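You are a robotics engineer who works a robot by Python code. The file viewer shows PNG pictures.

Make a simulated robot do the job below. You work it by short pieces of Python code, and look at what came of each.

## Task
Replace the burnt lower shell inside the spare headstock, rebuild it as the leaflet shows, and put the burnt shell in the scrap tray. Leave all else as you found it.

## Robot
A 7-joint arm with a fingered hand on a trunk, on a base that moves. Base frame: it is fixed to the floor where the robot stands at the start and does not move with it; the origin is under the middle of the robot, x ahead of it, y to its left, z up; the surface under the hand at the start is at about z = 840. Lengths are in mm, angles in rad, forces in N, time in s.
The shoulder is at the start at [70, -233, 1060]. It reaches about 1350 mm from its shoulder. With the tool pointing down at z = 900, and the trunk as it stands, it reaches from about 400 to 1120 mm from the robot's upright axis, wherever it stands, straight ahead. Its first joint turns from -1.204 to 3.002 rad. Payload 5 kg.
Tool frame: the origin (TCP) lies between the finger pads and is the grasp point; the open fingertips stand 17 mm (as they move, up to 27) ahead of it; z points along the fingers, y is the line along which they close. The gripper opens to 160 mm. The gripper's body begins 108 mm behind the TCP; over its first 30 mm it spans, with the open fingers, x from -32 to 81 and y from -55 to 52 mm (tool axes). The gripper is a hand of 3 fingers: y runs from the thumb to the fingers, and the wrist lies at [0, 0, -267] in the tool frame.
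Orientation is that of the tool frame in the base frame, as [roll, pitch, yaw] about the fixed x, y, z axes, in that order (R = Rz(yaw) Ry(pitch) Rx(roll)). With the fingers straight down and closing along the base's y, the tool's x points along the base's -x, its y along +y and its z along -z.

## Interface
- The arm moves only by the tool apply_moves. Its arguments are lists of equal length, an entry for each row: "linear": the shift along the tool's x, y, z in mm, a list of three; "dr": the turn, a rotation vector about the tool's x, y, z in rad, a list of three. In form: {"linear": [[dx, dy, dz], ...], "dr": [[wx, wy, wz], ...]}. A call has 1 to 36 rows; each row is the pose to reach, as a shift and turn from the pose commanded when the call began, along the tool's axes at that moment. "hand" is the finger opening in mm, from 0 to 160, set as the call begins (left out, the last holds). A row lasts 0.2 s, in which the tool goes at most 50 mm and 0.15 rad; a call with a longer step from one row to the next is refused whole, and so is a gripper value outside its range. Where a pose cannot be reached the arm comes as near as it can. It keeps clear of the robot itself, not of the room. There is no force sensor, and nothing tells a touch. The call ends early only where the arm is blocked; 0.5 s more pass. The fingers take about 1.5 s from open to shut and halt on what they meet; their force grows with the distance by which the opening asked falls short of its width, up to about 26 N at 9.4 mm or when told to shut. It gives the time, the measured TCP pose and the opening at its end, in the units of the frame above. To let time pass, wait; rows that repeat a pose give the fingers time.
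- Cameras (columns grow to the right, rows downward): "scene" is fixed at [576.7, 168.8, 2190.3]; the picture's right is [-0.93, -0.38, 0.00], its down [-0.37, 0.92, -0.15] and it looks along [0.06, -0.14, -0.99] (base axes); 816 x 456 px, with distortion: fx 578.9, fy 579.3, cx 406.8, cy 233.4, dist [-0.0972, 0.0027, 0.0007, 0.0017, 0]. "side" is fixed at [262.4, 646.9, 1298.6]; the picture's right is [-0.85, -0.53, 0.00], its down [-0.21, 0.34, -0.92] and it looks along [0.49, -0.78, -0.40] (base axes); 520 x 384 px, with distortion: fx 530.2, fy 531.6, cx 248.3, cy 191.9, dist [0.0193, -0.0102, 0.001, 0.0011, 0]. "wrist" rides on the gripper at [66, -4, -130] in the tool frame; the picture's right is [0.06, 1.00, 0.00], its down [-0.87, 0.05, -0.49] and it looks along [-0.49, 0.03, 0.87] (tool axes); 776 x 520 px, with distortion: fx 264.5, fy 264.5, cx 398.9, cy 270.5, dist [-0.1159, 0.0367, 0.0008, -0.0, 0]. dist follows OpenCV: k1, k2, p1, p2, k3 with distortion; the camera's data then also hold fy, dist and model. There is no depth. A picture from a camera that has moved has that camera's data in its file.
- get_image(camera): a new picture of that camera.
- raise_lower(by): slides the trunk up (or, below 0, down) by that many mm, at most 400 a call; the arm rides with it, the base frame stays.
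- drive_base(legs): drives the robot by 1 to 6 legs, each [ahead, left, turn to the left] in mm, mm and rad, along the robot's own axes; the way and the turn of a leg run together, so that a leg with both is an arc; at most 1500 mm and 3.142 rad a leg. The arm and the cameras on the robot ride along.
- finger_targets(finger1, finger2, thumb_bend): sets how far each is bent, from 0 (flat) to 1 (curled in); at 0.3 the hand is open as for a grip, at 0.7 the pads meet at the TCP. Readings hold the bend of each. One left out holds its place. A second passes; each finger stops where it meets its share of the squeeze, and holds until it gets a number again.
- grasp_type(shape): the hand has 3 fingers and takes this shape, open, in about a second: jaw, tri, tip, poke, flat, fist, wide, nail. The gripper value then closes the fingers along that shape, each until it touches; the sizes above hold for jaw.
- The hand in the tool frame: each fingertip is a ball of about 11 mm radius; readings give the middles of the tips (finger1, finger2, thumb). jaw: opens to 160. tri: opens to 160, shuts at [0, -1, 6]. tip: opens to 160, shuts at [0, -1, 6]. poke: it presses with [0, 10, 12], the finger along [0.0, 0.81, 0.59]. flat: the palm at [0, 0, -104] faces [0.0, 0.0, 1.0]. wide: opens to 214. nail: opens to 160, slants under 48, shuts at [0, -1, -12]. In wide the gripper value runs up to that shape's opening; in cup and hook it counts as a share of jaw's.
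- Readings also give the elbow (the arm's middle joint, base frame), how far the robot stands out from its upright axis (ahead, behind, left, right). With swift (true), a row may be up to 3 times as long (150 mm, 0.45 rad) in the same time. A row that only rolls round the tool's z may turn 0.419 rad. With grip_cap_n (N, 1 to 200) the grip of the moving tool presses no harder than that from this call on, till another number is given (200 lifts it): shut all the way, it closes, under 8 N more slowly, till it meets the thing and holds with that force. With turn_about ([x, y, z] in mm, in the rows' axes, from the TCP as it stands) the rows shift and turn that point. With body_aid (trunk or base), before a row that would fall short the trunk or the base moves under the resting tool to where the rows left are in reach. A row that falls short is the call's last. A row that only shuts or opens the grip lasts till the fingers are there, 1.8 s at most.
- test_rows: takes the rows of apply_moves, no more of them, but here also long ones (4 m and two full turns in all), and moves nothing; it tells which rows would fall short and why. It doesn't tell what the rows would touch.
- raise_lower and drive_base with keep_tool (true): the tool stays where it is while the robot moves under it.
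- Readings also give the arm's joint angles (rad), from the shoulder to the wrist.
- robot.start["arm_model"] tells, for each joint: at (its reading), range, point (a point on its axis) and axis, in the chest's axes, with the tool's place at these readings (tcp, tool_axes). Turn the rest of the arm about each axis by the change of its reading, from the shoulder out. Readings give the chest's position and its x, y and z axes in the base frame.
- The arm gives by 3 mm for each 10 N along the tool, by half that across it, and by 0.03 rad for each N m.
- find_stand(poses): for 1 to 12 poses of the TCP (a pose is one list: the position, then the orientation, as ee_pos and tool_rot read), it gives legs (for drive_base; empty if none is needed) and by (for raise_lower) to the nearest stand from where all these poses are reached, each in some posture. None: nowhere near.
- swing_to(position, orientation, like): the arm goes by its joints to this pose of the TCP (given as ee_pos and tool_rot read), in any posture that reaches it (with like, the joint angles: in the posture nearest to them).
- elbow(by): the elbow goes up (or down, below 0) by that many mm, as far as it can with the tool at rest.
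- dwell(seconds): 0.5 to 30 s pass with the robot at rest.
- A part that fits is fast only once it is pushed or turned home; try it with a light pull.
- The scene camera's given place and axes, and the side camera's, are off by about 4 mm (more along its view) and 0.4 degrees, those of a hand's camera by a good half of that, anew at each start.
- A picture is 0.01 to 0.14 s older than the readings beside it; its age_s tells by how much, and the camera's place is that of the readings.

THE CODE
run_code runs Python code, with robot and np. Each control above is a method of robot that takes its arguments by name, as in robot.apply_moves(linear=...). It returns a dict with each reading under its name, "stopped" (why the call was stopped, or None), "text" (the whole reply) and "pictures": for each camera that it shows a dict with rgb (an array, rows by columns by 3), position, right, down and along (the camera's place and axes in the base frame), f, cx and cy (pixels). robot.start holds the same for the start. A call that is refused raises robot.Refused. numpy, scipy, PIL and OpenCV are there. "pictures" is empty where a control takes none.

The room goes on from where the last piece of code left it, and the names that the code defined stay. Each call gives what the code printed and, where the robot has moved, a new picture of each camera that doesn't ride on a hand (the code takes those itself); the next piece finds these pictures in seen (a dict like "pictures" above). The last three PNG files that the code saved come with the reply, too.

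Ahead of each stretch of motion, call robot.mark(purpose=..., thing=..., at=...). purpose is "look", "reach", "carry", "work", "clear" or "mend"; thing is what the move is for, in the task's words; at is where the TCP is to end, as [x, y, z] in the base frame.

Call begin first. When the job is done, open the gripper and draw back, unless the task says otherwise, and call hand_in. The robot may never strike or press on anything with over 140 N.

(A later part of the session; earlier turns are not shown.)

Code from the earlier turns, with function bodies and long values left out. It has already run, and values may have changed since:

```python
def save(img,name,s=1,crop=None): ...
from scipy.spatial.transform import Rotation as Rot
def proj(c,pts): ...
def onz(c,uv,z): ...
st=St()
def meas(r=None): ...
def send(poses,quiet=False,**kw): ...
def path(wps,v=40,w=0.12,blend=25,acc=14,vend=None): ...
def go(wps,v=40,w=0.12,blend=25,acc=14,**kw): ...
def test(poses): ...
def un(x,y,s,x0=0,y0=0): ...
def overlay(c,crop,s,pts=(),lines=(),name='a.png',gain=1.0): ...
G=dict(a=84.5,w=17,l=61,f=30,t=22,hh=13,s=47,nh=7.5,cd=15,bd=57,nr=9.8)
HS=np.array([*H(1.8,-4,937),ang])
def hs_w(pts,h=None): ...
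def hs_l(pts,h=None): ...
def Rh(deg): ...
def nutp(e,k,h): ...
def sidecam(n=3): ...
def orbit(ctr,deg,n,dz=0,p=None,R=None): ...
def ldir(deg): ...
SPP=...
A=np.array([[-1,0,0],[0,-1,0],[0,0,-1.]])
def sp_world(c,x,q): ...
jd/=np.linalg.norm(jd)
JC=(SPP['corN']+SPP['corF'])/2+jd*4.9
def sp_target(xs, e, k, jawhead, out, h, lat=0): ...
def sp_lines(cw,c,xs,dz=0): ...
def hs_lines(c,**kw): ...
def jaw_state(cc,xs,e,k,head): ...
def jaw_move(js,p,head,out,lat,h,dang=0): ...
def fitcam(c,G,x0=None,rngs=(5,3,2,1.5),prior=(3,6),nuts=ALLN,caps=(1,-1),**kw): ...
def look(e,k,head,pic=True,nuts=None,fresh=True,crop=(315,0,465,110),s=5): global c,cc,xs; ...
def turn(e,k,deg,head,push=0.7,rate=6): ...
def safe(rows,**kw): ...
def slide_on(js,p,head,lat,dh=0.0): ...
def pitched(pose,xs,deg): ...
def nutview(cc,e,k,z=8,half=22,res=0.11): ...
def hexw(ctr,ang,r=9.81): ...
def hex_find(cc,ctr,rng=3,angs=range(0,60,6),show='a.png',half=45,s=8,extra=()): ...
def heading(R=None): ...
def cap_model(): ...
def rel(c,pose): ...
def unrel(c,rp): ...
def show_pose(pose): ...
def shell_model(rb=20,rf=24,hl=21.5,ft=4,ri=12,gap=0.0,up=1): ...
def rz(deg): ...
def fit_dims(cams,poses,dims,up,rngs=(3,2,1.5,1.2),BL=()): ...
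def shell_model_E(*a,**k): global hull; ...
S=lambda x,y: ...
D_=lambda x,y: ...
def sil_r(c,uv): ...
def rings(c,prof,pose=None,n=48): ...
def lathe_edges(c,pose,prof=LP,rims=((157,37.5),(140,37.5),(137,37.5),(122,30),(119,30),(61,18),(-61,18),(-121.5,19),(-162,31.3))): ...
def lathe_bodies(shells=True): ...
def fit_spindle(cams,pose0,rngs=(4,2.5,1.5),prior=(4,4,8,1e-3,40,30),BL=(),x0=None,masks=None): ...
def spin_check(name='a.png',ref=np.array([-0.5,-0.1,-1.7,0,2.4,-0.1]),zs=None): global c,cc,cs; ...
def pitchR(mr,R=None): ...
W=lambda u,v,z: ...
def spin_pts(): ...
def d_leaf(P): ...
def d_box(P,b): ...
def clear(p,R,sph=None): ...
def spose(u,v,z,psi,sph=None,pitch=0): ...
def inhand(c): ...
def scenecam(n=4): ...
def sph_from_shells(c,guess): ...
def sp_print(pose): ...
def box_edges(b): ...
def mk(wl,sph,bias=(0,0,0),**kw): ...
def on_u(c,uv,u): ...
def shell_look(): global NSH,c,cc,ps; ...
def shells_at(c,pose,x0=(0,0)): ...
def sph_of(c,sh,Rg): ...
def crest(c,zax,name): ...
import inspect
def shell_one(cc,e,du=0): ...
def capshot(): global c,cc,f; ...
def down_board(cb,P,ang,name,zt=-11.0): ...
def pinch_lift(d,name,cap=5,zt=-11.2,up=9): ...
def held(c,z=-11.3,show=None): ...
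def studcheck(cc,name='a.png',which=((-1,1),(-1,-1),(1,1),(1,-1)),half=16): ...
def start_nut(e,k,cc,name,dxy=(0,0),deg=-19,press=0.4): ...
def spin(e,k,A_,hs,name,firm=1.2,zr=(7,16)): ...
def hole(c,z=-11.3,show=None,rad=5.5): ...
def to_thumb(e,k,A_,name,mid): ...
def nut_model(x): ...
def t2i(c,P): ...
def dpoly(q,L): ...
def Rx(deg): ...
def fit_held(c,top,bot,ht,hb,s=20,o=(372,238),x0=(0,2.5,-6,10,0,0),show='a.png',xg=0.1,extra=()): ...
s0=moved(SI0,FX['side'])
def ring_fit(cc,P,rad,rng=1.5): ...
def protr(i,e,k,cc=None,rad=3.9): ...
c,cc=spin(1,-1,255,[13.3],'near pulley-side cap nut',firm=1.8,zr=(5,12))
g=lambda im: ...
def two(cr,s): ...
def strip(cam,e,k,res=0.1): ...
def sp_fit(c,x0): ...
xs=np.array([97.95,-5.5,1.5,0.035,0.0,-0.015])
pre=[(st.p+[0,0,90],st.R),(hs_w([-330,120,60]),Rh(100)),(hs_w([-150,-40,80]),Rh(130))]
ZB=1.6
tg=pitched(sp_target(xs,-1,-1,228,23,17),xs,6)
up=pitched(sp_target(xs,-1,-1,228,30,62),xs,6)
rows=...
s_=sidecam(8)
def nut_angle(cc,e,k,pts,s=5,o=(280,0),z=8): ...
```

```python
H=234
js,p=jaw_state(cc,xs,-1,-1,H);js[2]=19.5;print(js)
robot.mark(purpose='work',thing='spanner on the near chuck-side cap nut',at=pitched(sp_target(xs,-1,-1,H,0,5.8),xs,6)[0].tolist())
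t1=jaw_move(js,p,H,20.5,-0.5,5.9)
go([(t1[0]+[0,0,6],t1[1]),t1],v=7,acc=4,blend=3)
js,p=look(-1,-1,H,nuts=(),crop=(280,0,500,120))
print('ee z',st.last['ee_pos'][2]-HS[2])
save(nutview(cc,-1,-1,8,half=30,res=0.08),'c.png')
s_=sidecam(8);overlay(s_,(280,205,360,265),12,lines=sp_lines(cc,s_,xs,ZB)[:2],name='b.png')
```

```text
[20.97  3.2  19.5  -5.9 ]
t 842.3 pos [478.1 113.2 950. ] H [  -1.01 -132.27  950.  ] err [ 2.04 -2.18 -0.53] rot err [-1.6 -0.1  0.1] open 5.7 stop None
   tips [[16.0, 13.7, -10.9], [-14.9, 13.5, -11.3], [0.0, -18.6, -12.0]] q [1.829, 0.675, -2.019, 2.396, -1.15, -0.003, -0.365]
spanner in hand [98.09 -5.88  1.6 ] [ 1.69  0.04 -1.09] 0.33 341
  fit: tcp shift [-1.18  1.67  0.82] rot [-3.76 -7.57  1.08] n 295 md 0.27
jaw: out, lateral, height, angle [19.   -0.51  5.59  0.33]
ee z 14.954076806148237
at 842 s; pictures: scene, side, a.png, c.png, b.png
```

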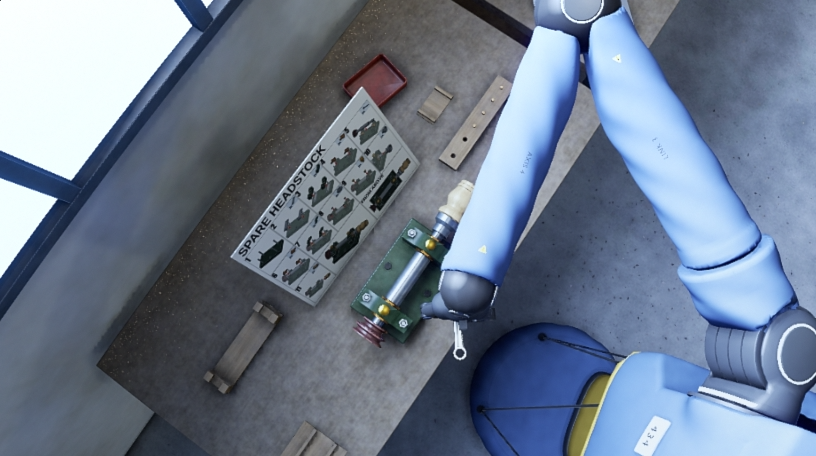

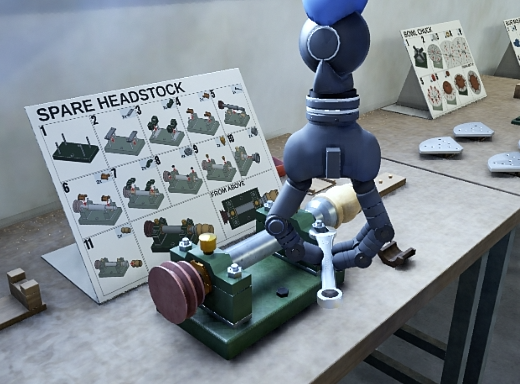

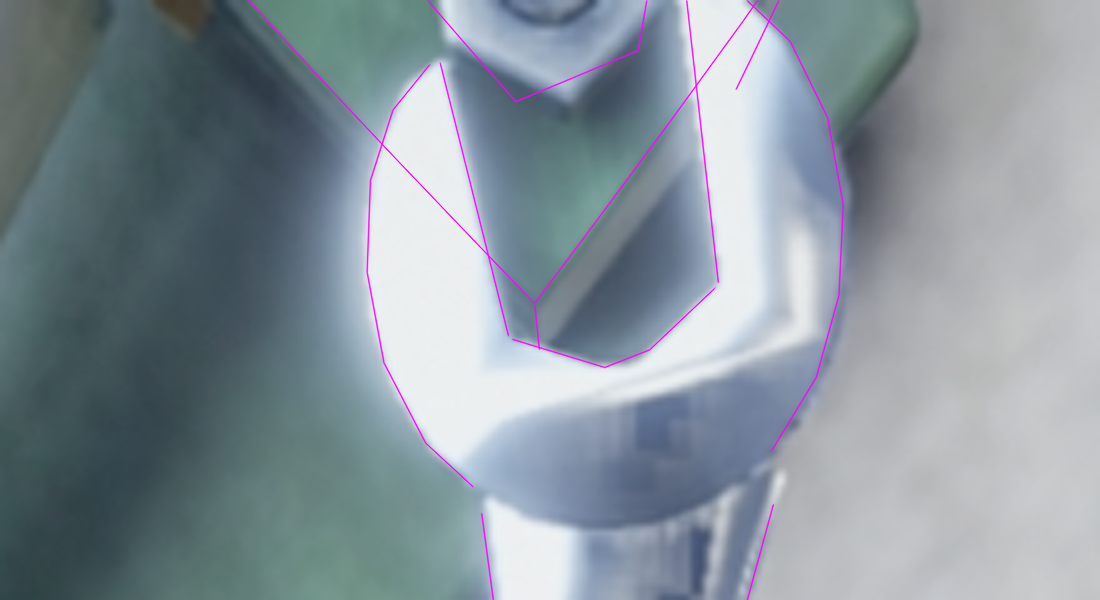

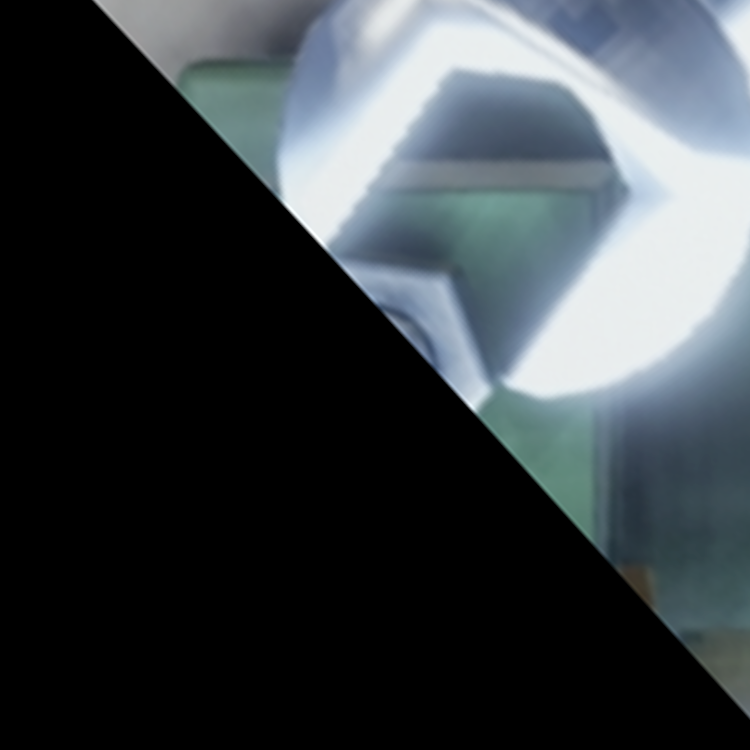

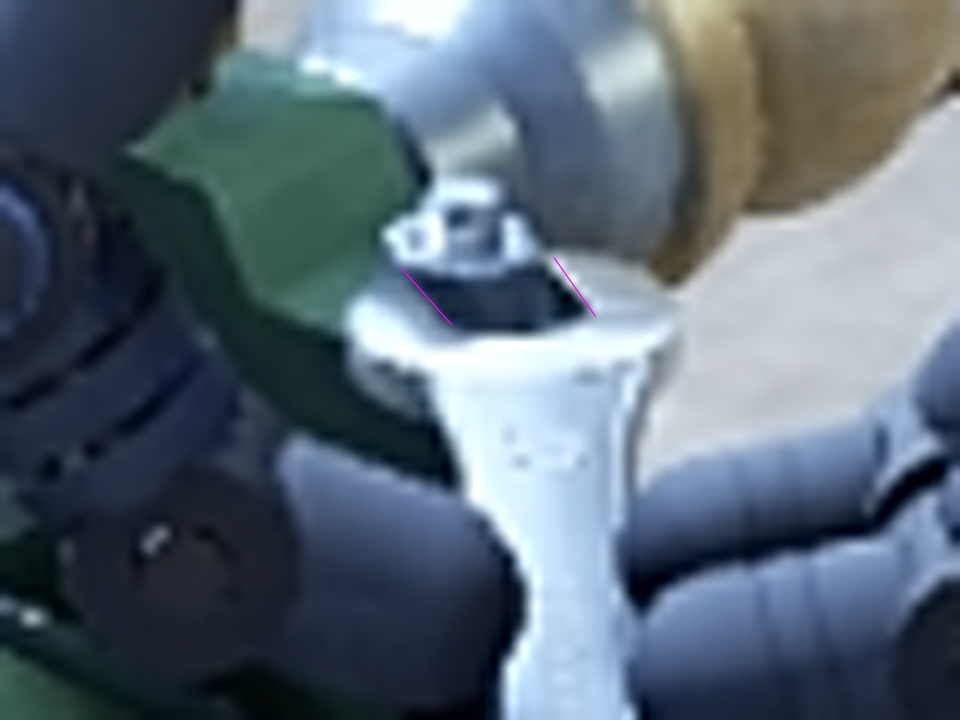

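```python
H=233
js,p=jaw_state(cc,xs,-1,-1,H);print(js)
slide_on(js,p,H,-0.3,dh=0.2)
js,p=look(-1,-1,H,nuts=(),crop=(280,0,500,120))
print('ee z',st.last['ee_pos'][2]-HS[2])
```

```text
[18.99 -0.84  5.59  1.33]
t 844.0 pos [489.8 102.4 948.8] H [  -8.99 -118.5   948.8 ] err [-0.86 -0.28 -1.93] rot err [-2.4  1.7 -0.6] open 5.6 stop None
   tips [[15.7, 14.1, -10.3], [-15.1, 13.5, -10.4], [0.0, -18.1, -11.6]] q [1.829, 0.705, -2.023, 2.372, -1.155, 0.007, -0.393]
spanner in hand [94.62 -5.42  1.9 ] [ 1.58  0.17 -1.17] 0.39 248
  fit: tcp shift [-0.23 -1.68  0.01] rot [-1.96 -2.58  0.43] n 273 md 0.3
jaw: out, lateral, height, angle [ 5.92 -0.54  4.74  0.  ]
ee z 13.754076806148191
at 844 s; pictures: scene, side, a.png
```

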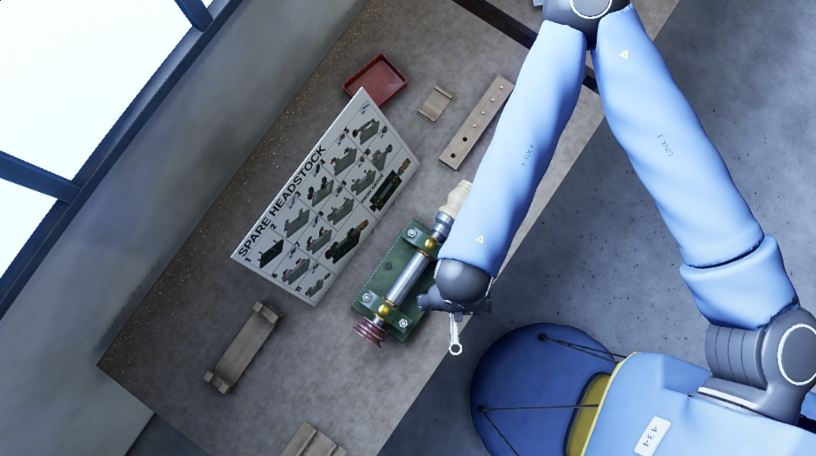

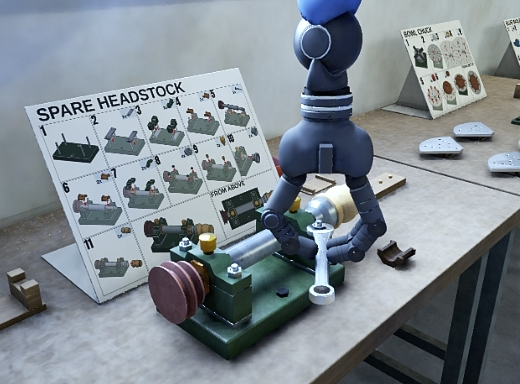

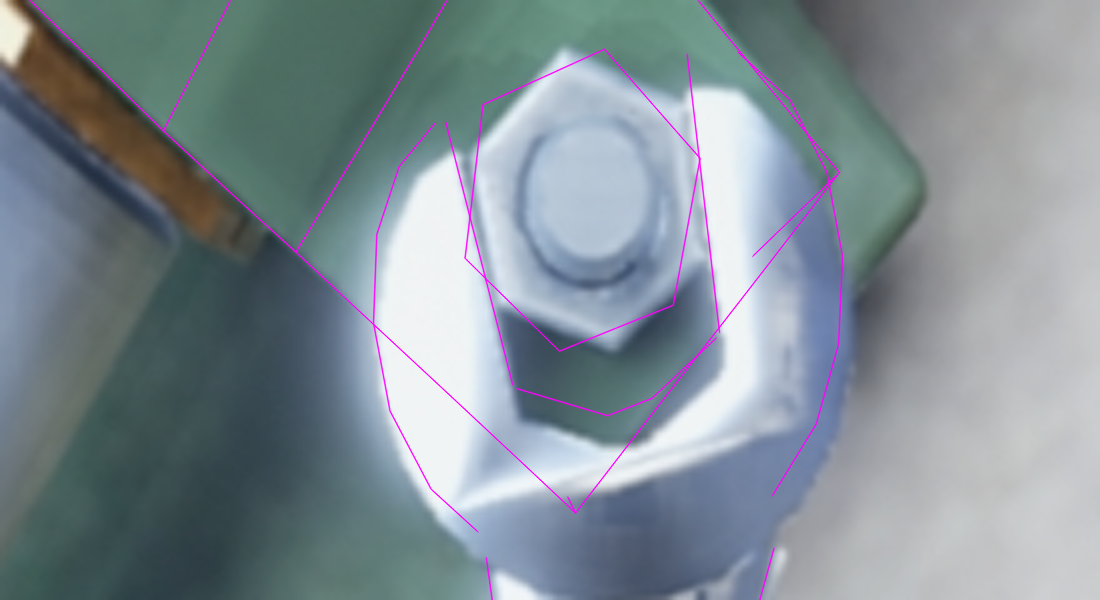

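```python
xs=xs+[-2.6,0,0,0,0,0]
js,p=look(-1,-1,H,nuts=(),crop=(280,0,500,120),fresh=False)
t0=jaw_move(js,p,H,js[0],-0.3,js[2]+1.6,0);t1=jaw_move(js,p,H,1.5,-0.3,js[2]+1.6,0)
send([t0]+[(t0[0]+(t1[0]-t0[0])*s,t1[1]) for s in(0.25,0.55,0.85,1)])
js,p=look(-1,-1,H,nuts=(),crop=(280,0,500,120))
print('ee z',st.last['ee_pos'][2]-HS[2])
```

```text
spanner in hand [92.06 -4.65  2.31] [ 1.44  0.53 -0.8 ] 0.34 300
  fit: tcp shift [-0.13 -1.69 -0.16] rot [-1.32 -3.34 -0.18] n 285 md 0.33
jaw: out, lateral, height, angle [ 8.71 -0.56  4.41 -0.4 ]
t 845.2 pos [494.8  96.7 952.1] H [ -13.46 -112.37  952.1 ] err [-0.17 -0.37 -0.23] rot err [-0.6  2.6 -3.6] open 5.6 stop None
   tips [[15.7, 14.1, -10.3], [-15.1, 13.5, -10.4], [0.0, -18.1, -11.6]] q [1.834, 0.716, -2.023, 2.367, -1.159, 0.017, -0.41]
spanner in hand [92.16 -4.55  2.09] [ 1.56  0.42 -0.66] 0.35 305
  fit: tcp shift [ 0.28 -0.45  0.07] rot [-0.79 -2.06  0.61] n 260 md 0.28
jaw: out, lateral, height, angle [ 2.23 -0.39  7.26 -0.26]
ee z 17.05407680614826
at 845 s; pictures: scene, side, a.png
```

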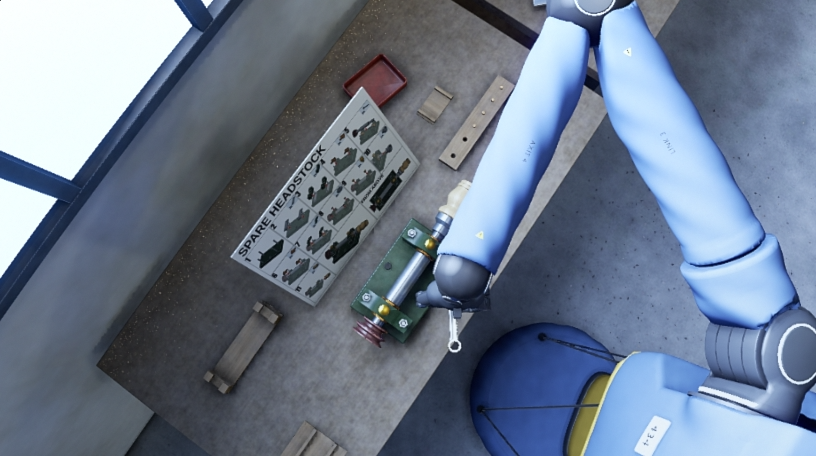

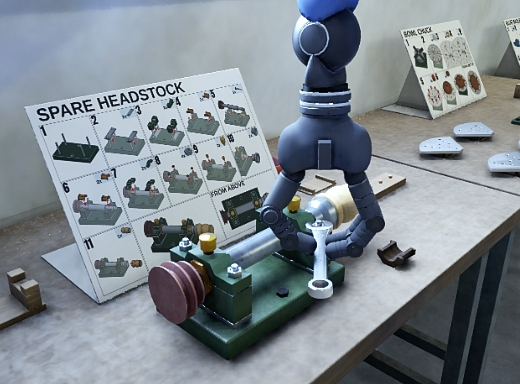

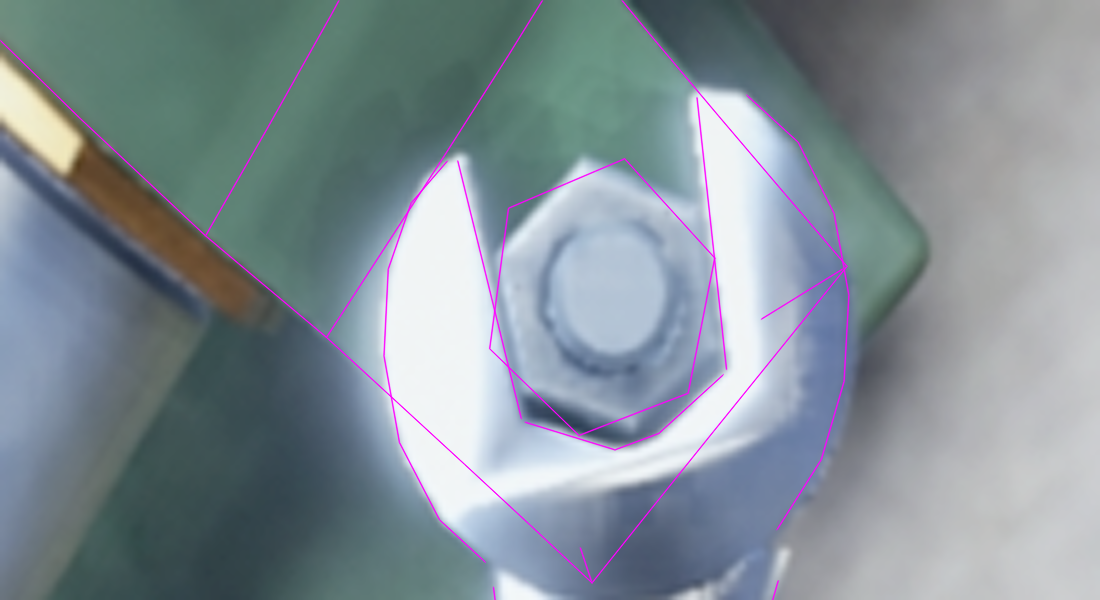

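```python
def tstate(e,k,H,fresh=True):
    global js,p
    js,p=look(e,k,H,nuts=(),crop=(280,0,500,120),fresh=fresh)
    pe,Re=meas();err=st.R.T@(pe-st.p);er2=st.R.T@(cc['tcp']-st.p)
    P,a,s_=hex_find(cc,nutp(e,k,8),rng=1,show=None,angs=range(0,60,4))
    rot=np.degrees(Rot.from_matrix(Re@st.R.T).as_rotvec()[2])
    print('  jaw heading %.1f  nut flats %.1f (score %.0f)  hand err tool'%(H+js[3],a,s_),np.round(err,1),np.round(er2,1),'yaw err %.2f'%rot,'tips',st.last['fingertips'])
    overlay(cc,(300,0,490,120),6,lines=[proj(cc,hexw(P,a+30))],name='a.png',gain=0.8)
    return a
tstate(-1,-1,H,fresh=False)
rows=turn(-1,-1,-20,H,push=1.0,rate=4)
rows=[(p_+[0,0,-1.0*min(1,(i+1)/3)],R_) for i,(p_,R_) in enumerate(rows)]
robot.mark(purpose='work',thing='tighten the near chuck-side cap nut',at=rows[-1][0].tolist())
safe(rows,quiet=True);H-=20
tstate(-1,-1,H)
```

```text
spanner in hand [92.17 -4.55  2.03] [ 1.66  0.42 -0.66] 0.35 305
  fit: tcp shift [ 0.28 -0.45  0.07] rot [-0.79 -2.06  0.61] n 260 md 0.28
jaw: out, lateral, height, angle [ 2.22 -0.4   7.32 -0.26]
  jaw heading 232.7  nut flats 21.9 (score 34)  hand err tool [0.3 0.3 0.2] [ 0.  -0.1 -0.2] yaw err -0.21 tips [[15.7, 14.1, -10.3], [-15.1, 13.5, -10.4], [0.0, -18.1, -11.6]]
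spanner in hand [92.19 -4.01  1.69] [ 1.48  0.8  -0.61] 0.4 318
  fit: tcp shift [-1.28  1.44  1.28] rot [ 0.26 -0.86  9.47] n 203 md 0.29
jaw: out, lateral, height, angle [-0.44  0.59  7.16  0.23]
  jaw heading 213.2  nut flats 3.7 (score 42)  hand err tool [ 0.3 -0.9  0.2] [ 1.3 -1.2 -0.8] yaw err -0.20 tips [[15.7, 14.1, -10.3], [-15.1, 13.5, -10.4], [0.0, -18.1, -11.6]]
at 847 s; pictures: scene, side, a.png
```

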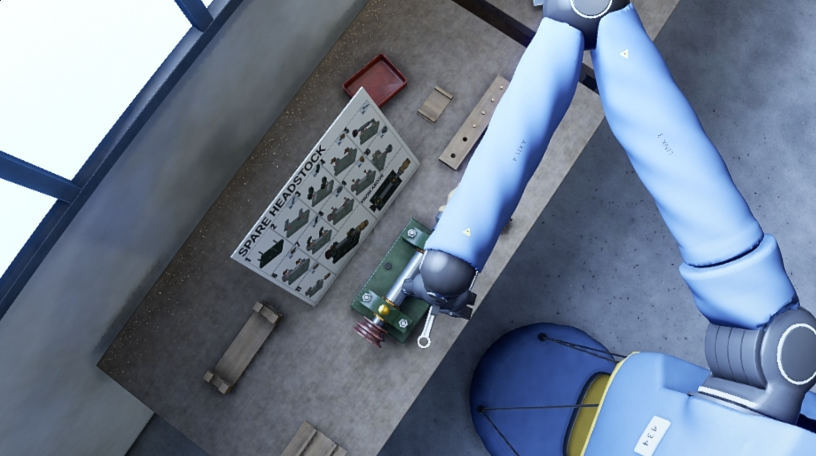

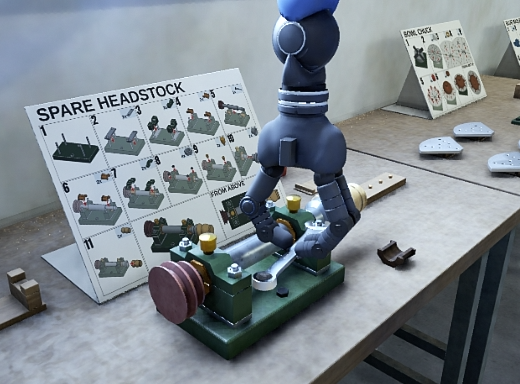

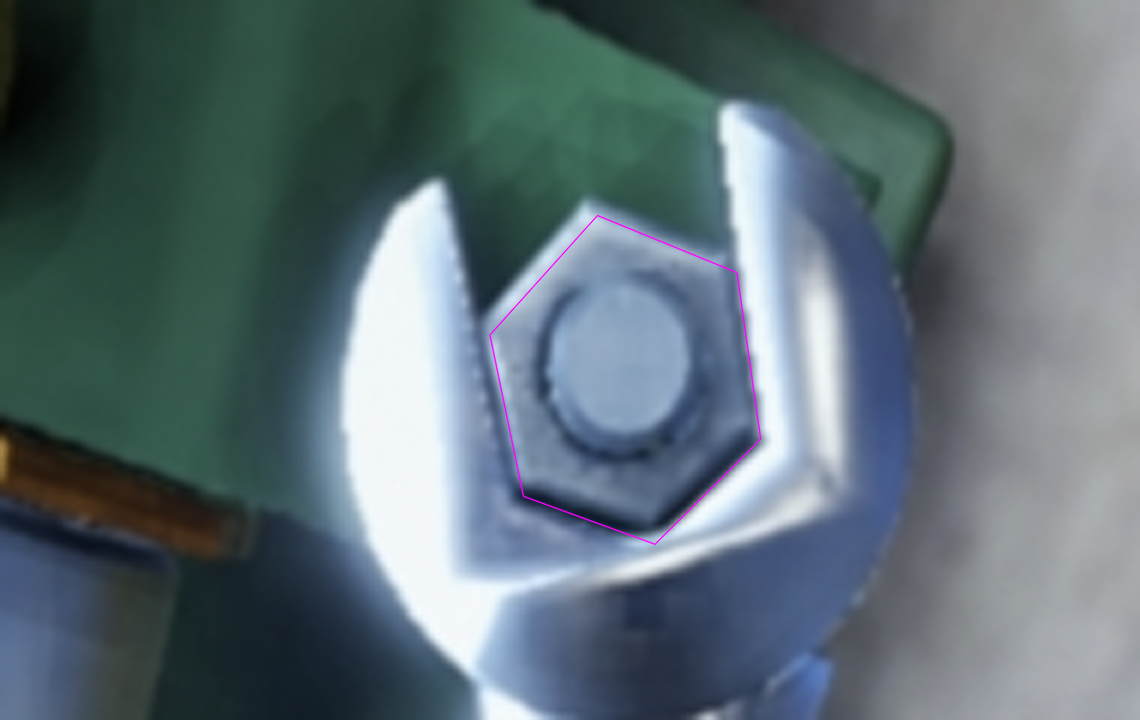

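```python
rows=turn(-1,-1,-7,H,push=0.0,rate=3)
safe(rows,quiet=True);H-=7
tstate(-1,-1,H)
```

```text
spanner in hand [92.09 -4.1   1.24] [ 1.42  1.01 -0.73] 0.35 318
  fit: tcp shift [-1.14 -0.15 -0.56] rot [2.06 0.77 1.69] n 190 md 0.32
jaw: out, lateral, height, angle [ 1.   -0.27  6.23  0.18]
  jaw heading 206.2  nut flats 57.3 (score 43)  hand err tool [-0.8  0.8  1.3] [ 0.3 -0.2  0.1] yaw err 0.11 tips [[15.7, 14.1, -10.3], [-15.1, 13.5, -10.4], [0.0, -18.1, -11.6]]
at 848 s; pictures: scene, side, a.png
```

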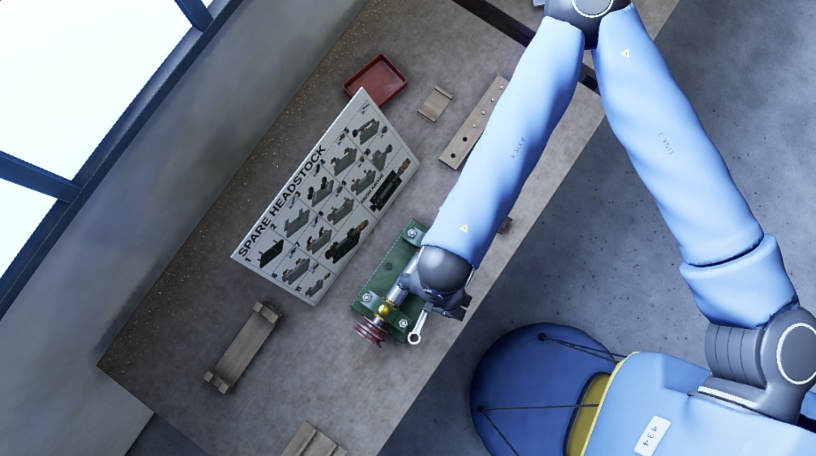

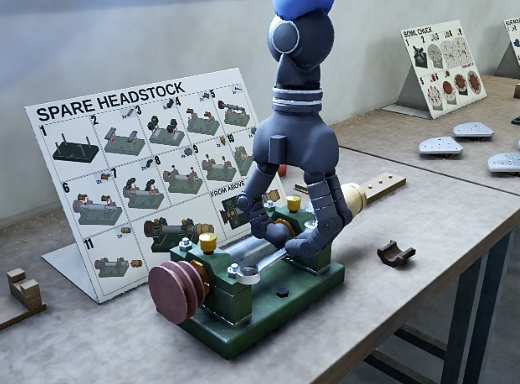

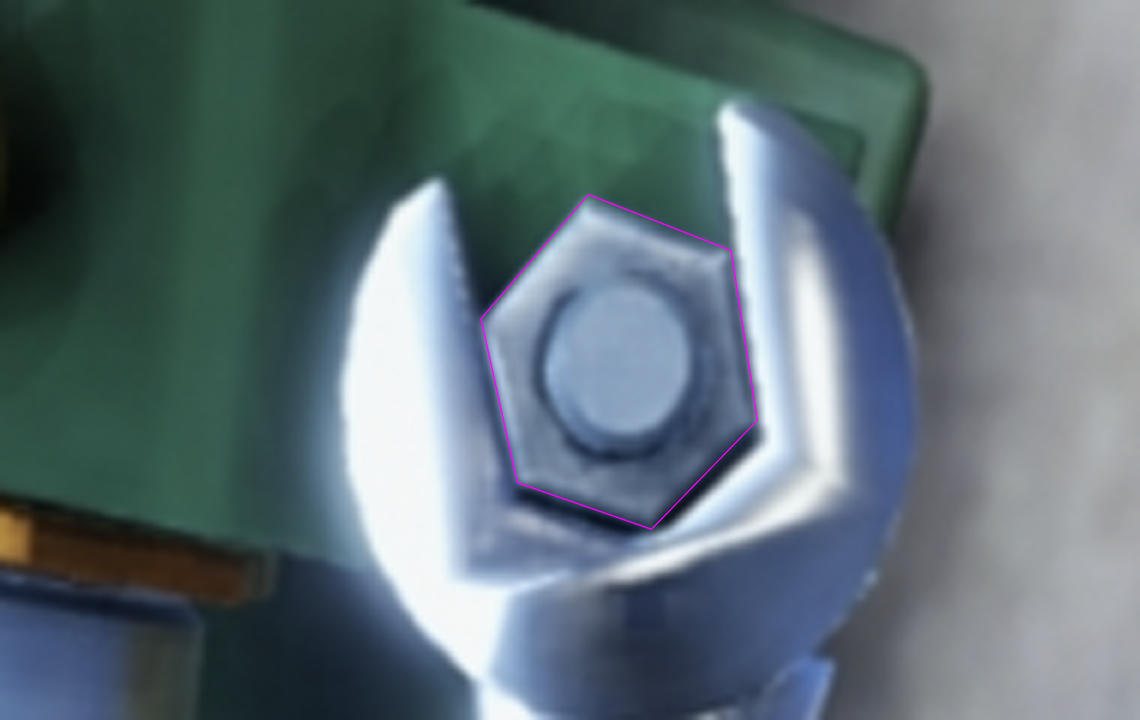

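```python
print('ring',hs_l(sp_world(cc,xs,SPP['ring'])),SPP['ring'],JC)
rows=turn(-1,-1,-10,H,push=0.0,rate=3)
safe(rows,quiet=True);H-=10
tstate(-1,-1,H)
print('ring',hs_l(sp_world(cc,xs,SPP['ring'])))
s_=sidecam(8);save(s_['rgb'],'b.png',8,(200,195,345,300))
```

```text
ring [ 94.95 -85.33  25.87] [-295.9  188.9  -78.2] [-479.85  189.78  -82.7 ]
spanner in hand [90.86 -3.95  1.36] [ 1.32  1.35 -0.63] 0.27 289
  fit: tcp shift [ 0.92  1.17 -0.32] rot [ 0.68  0.12 -5.61] n 186 md 0.23
jaw: out, lateral, height, angle [ 3.69  0.55  5.39 -0.24]
  jaw heading 195.8  nut flats 47.2 (score 44)  hand err tool [0.5 1.5 1.5] [-1.2 -0.9  1.7] yaw err 0.24 tips [[15.4, 15.0, -10.9], [-15.1, 13.5, -10.4], [0.0, -18.1, -11.6]]
ring [101.8  -52.19  22.7 ]
at 850 s; pictures: scene, side, a.png, b.png
```

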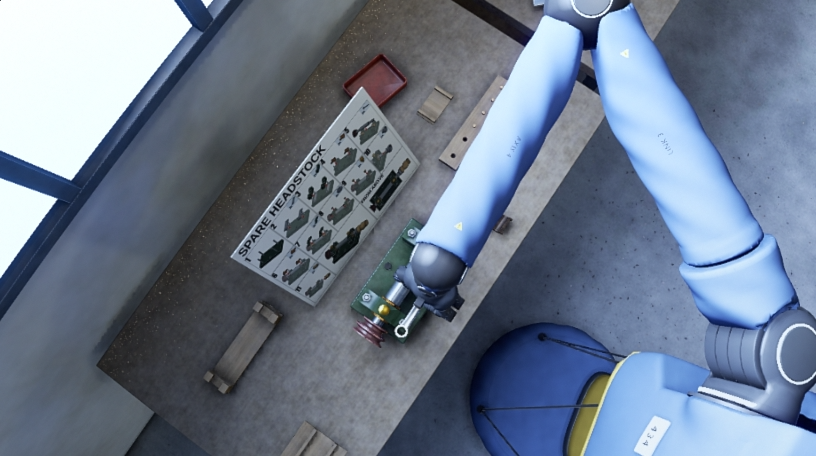

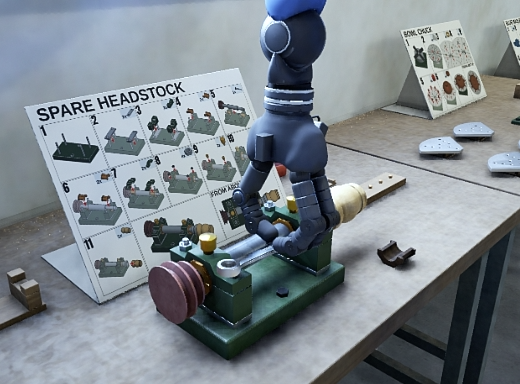

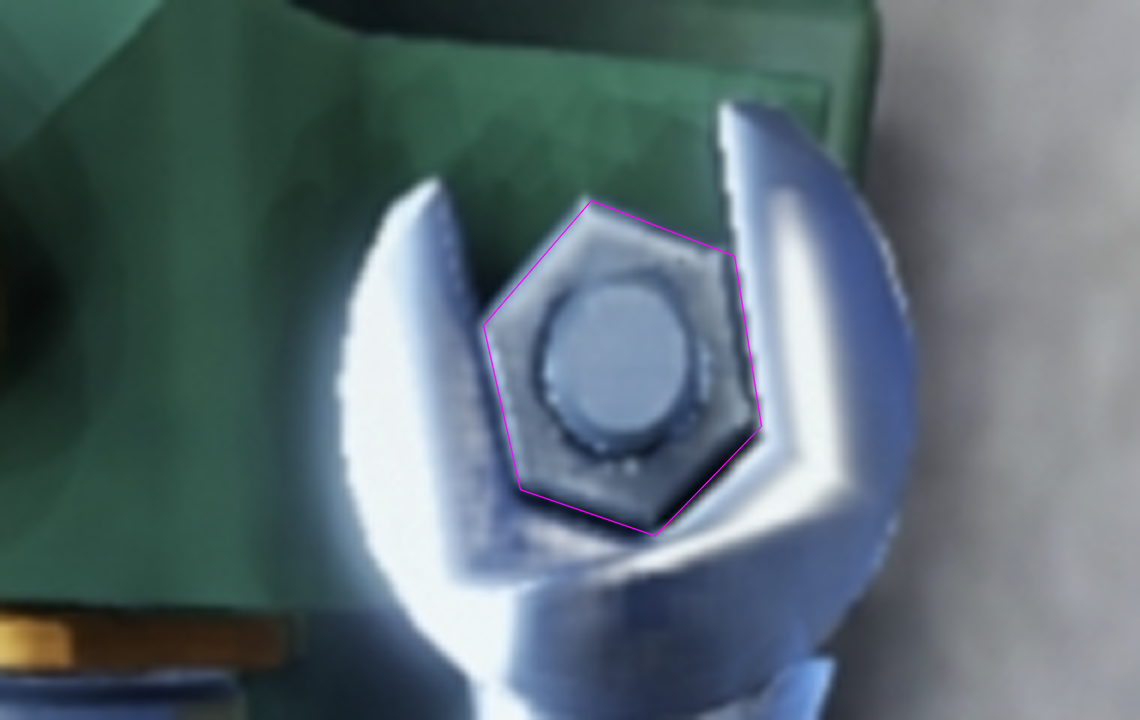

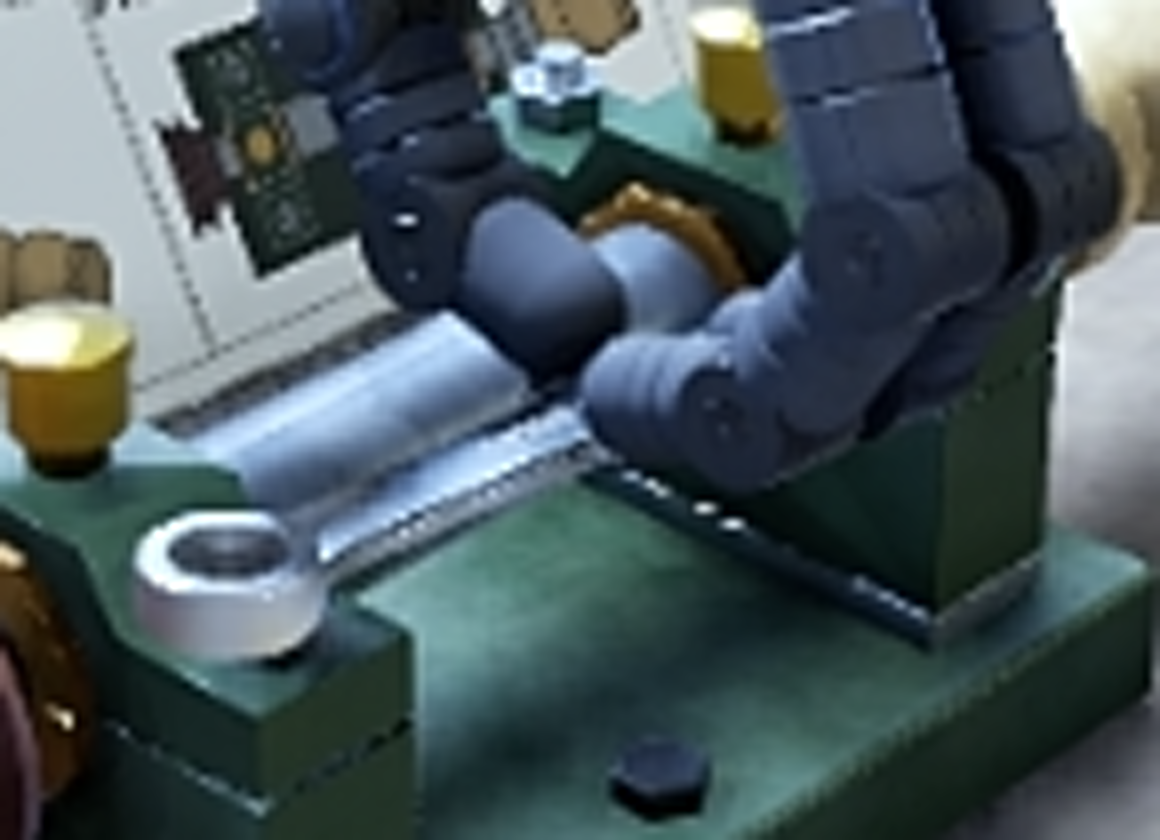

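```python
rows=turn(-1,-1,-7,H,push=0.0,rate=2.5)
safe(rows,quiet=True);H-=7
tstate(-1,-1,H)
print('ring',hs_l(sp_world(cc,xs,SPP['ring'])))
s_=sidecam(8);save(s_['rgb'],'b.png',8,(190,195,335,300))
```

```text
spanner in hand [91.14 -3.13  1.2 ] [ 1.25  1.37 -0.6 ] 0.36 297
  fit: tcp shift [1.45 0.24 0.  ] rot [-0.28  1.04 -8.76] n 240 md 0.26
jaw: out, lateral, height, angle [ 3.71 -0.65  6.07 -0.65]
  jaw heading 188.3  nut flats 39.6 (score 42)  hand err tool [0.6 0.1 0.8] [-1.3 -1.1  0.7] yaw err -0.06 tips [[14.8, 16.0, -10.6], [-14.5, 15.4, -11.2], [0.0, -17.4, -12.5]]
ring [100.52 -29.29  24.2 ]
at 853 s; pictures: scene, side, a.png, b.png
```

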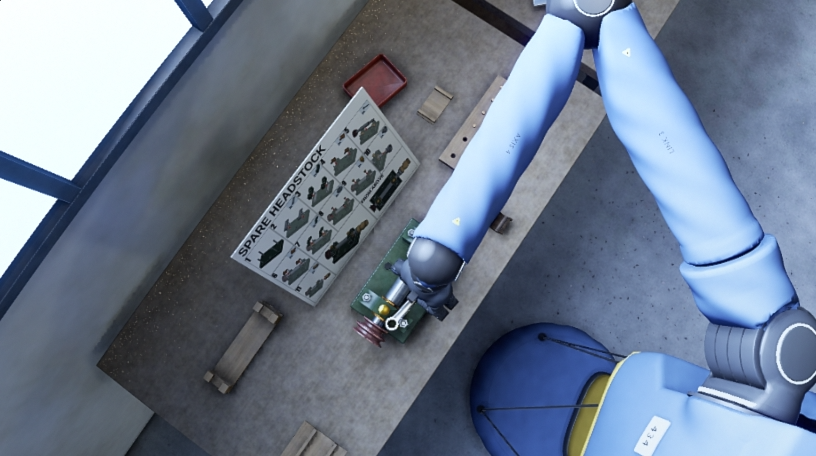

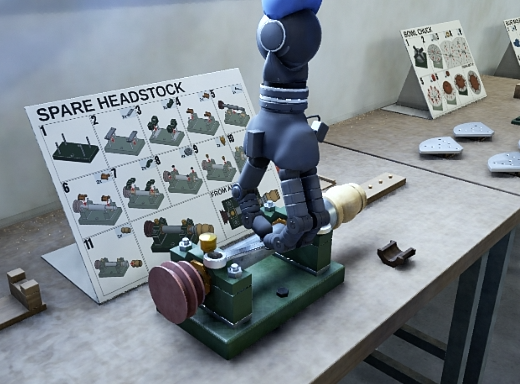

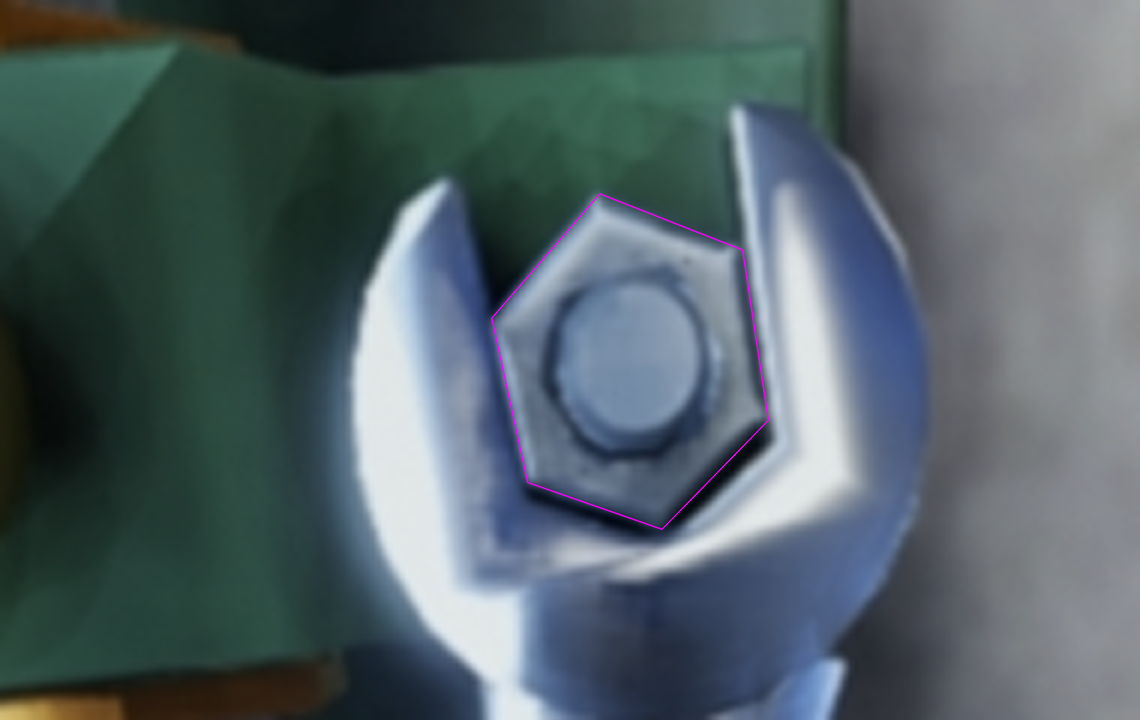

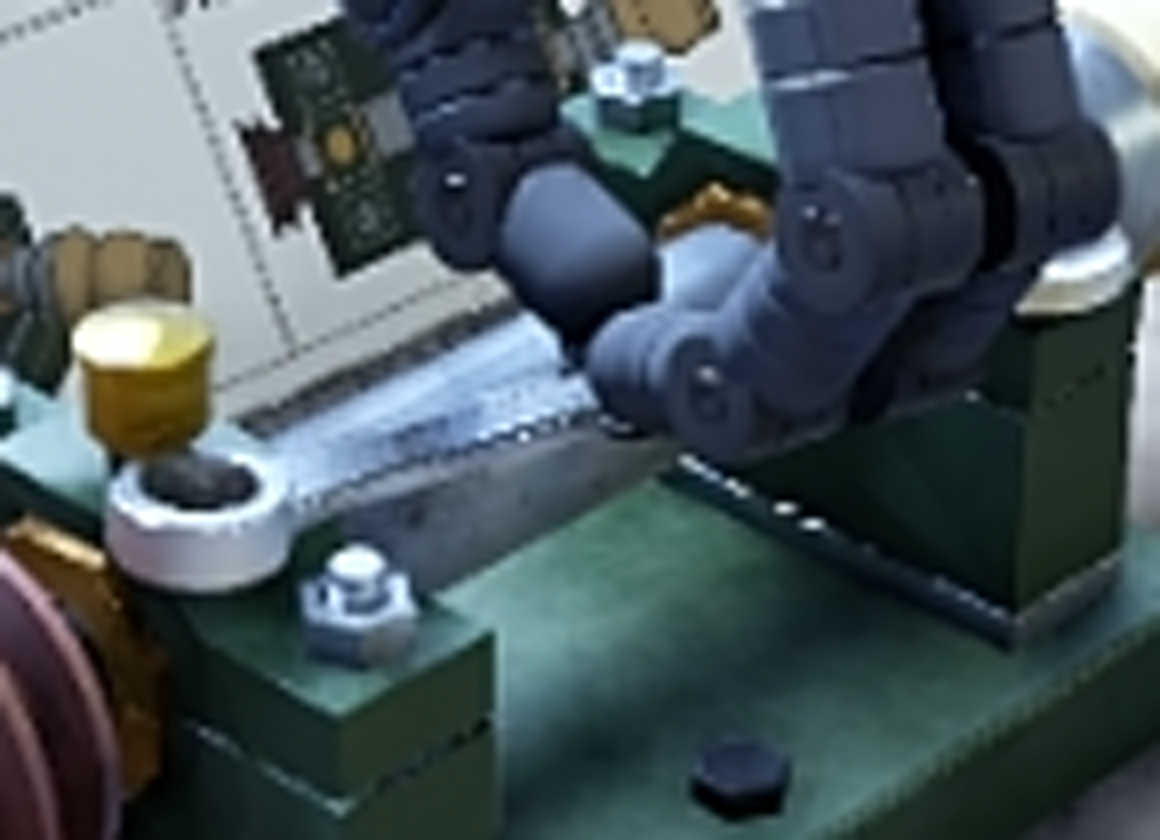

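```python
rows=orbit(nutp(-1,-1,0),1.8,1)
p1,R1=rows[-1]
rows+=[(p1-ldir(H)*d_+[0,0,z],R1) for d_,z in((0.7,1.5),(1.2,5),(1.5,9),(1.5,12))]
robot.mark(purpose='clear',thing='spanner off the near chuck-side cap nut',at=rows[-1][0].tolist())
safe(rows,quiet=True);H+=1.8
tstate(-1,-1,H)
```

```text
spanner in hand [90.86 -3.7   1.21] [ 1.25  1.31 -0.84] 0.31 284
  fit: tcp shift [0.02 0.52 0.64] rot [  0.46  -2.47 -14.06] n 213 md 0.31
jaw: out, lateral, height, angle [ 4.47 -2.28 17.87 -0.71]
  jaw heading 190.1  nut flats 43.5 (score 25)  hand err tool [ 0.5 -0.1  2.1] [0.2 0.4 0.6] yaw err 0.01 tips [[14.8, 16.0, -10.6], [-14.5, 15.4, -11.2], [0.0, -17.4, -12.5]]
at 855 s; pictures: scene, side, a.png
```

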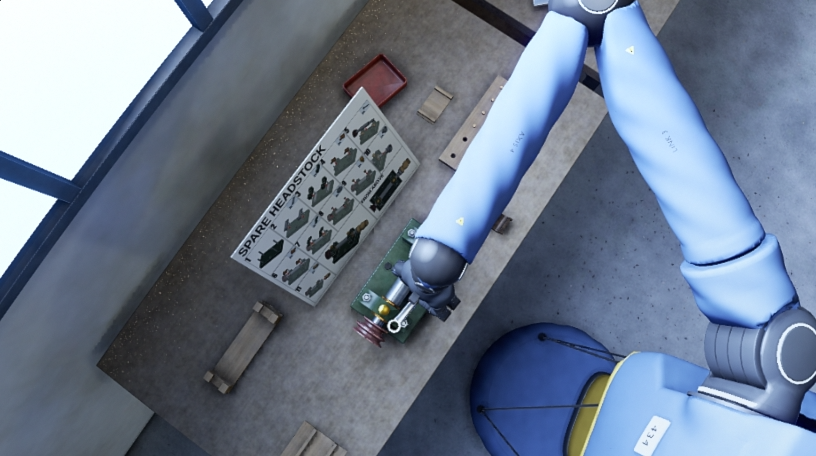

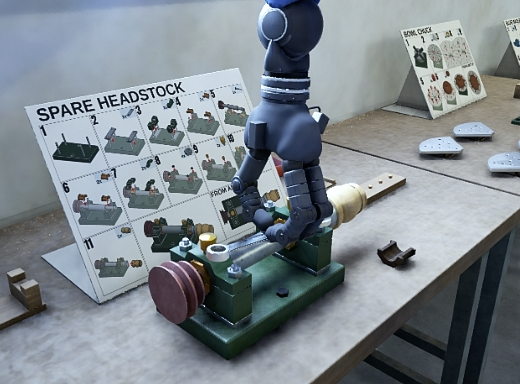

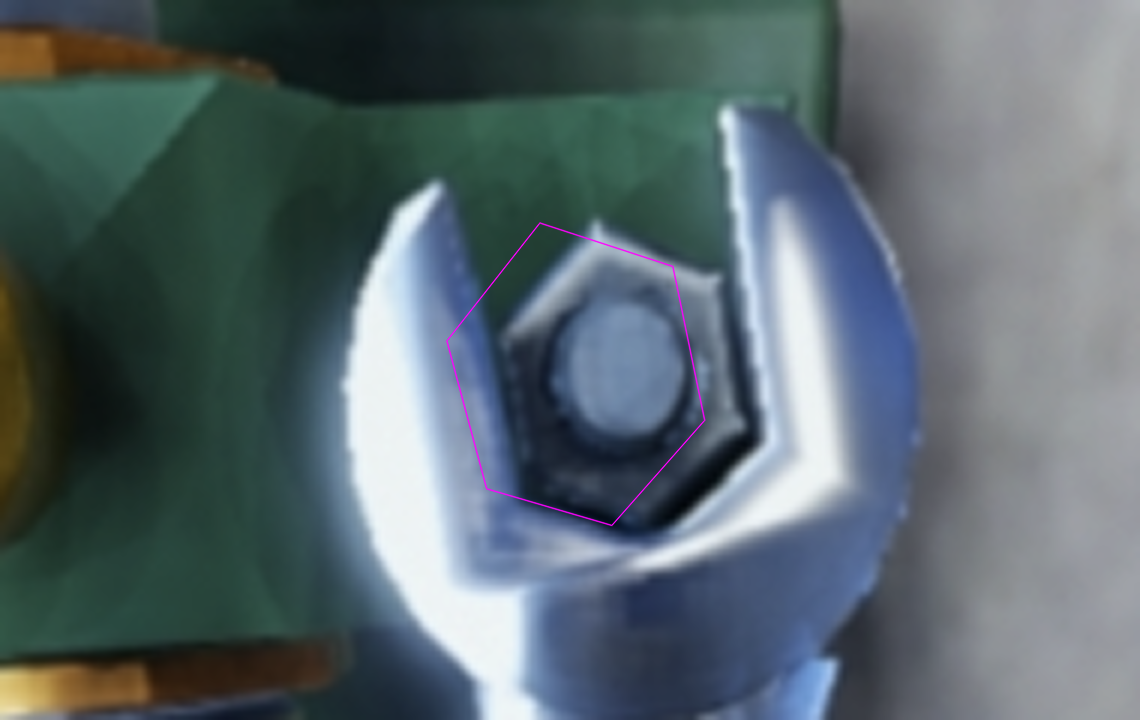

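```python
overlay(cc,(100,0,640,330),3,lines=hs_lines(cc,nuts=()),name='a.png',gain=1.3)
s1=sidecam(16)
overlay(s1,(140,190,360,365),7,lines=hs_lines(s1,nuts=()),name='b.png',gain=1.4)
x,ob,md=fitcam(s1,G,nuts=(),caps=());print('side refit now',x,md)
x,ob,md=fitcam(dict(s0),G,nuts=(),caps=());print('side refit start',x,md)
```

```text
side refit now [-0.38 -0.31 -0.45  0.88 -1.18 -0.38] 0.2741853188871439
side refit start [-0.78  0.68 -0.48 -0.2  -2.3  -0.62] 0.20141822826997574
at 855 s; pictures: a.png, b.png
```

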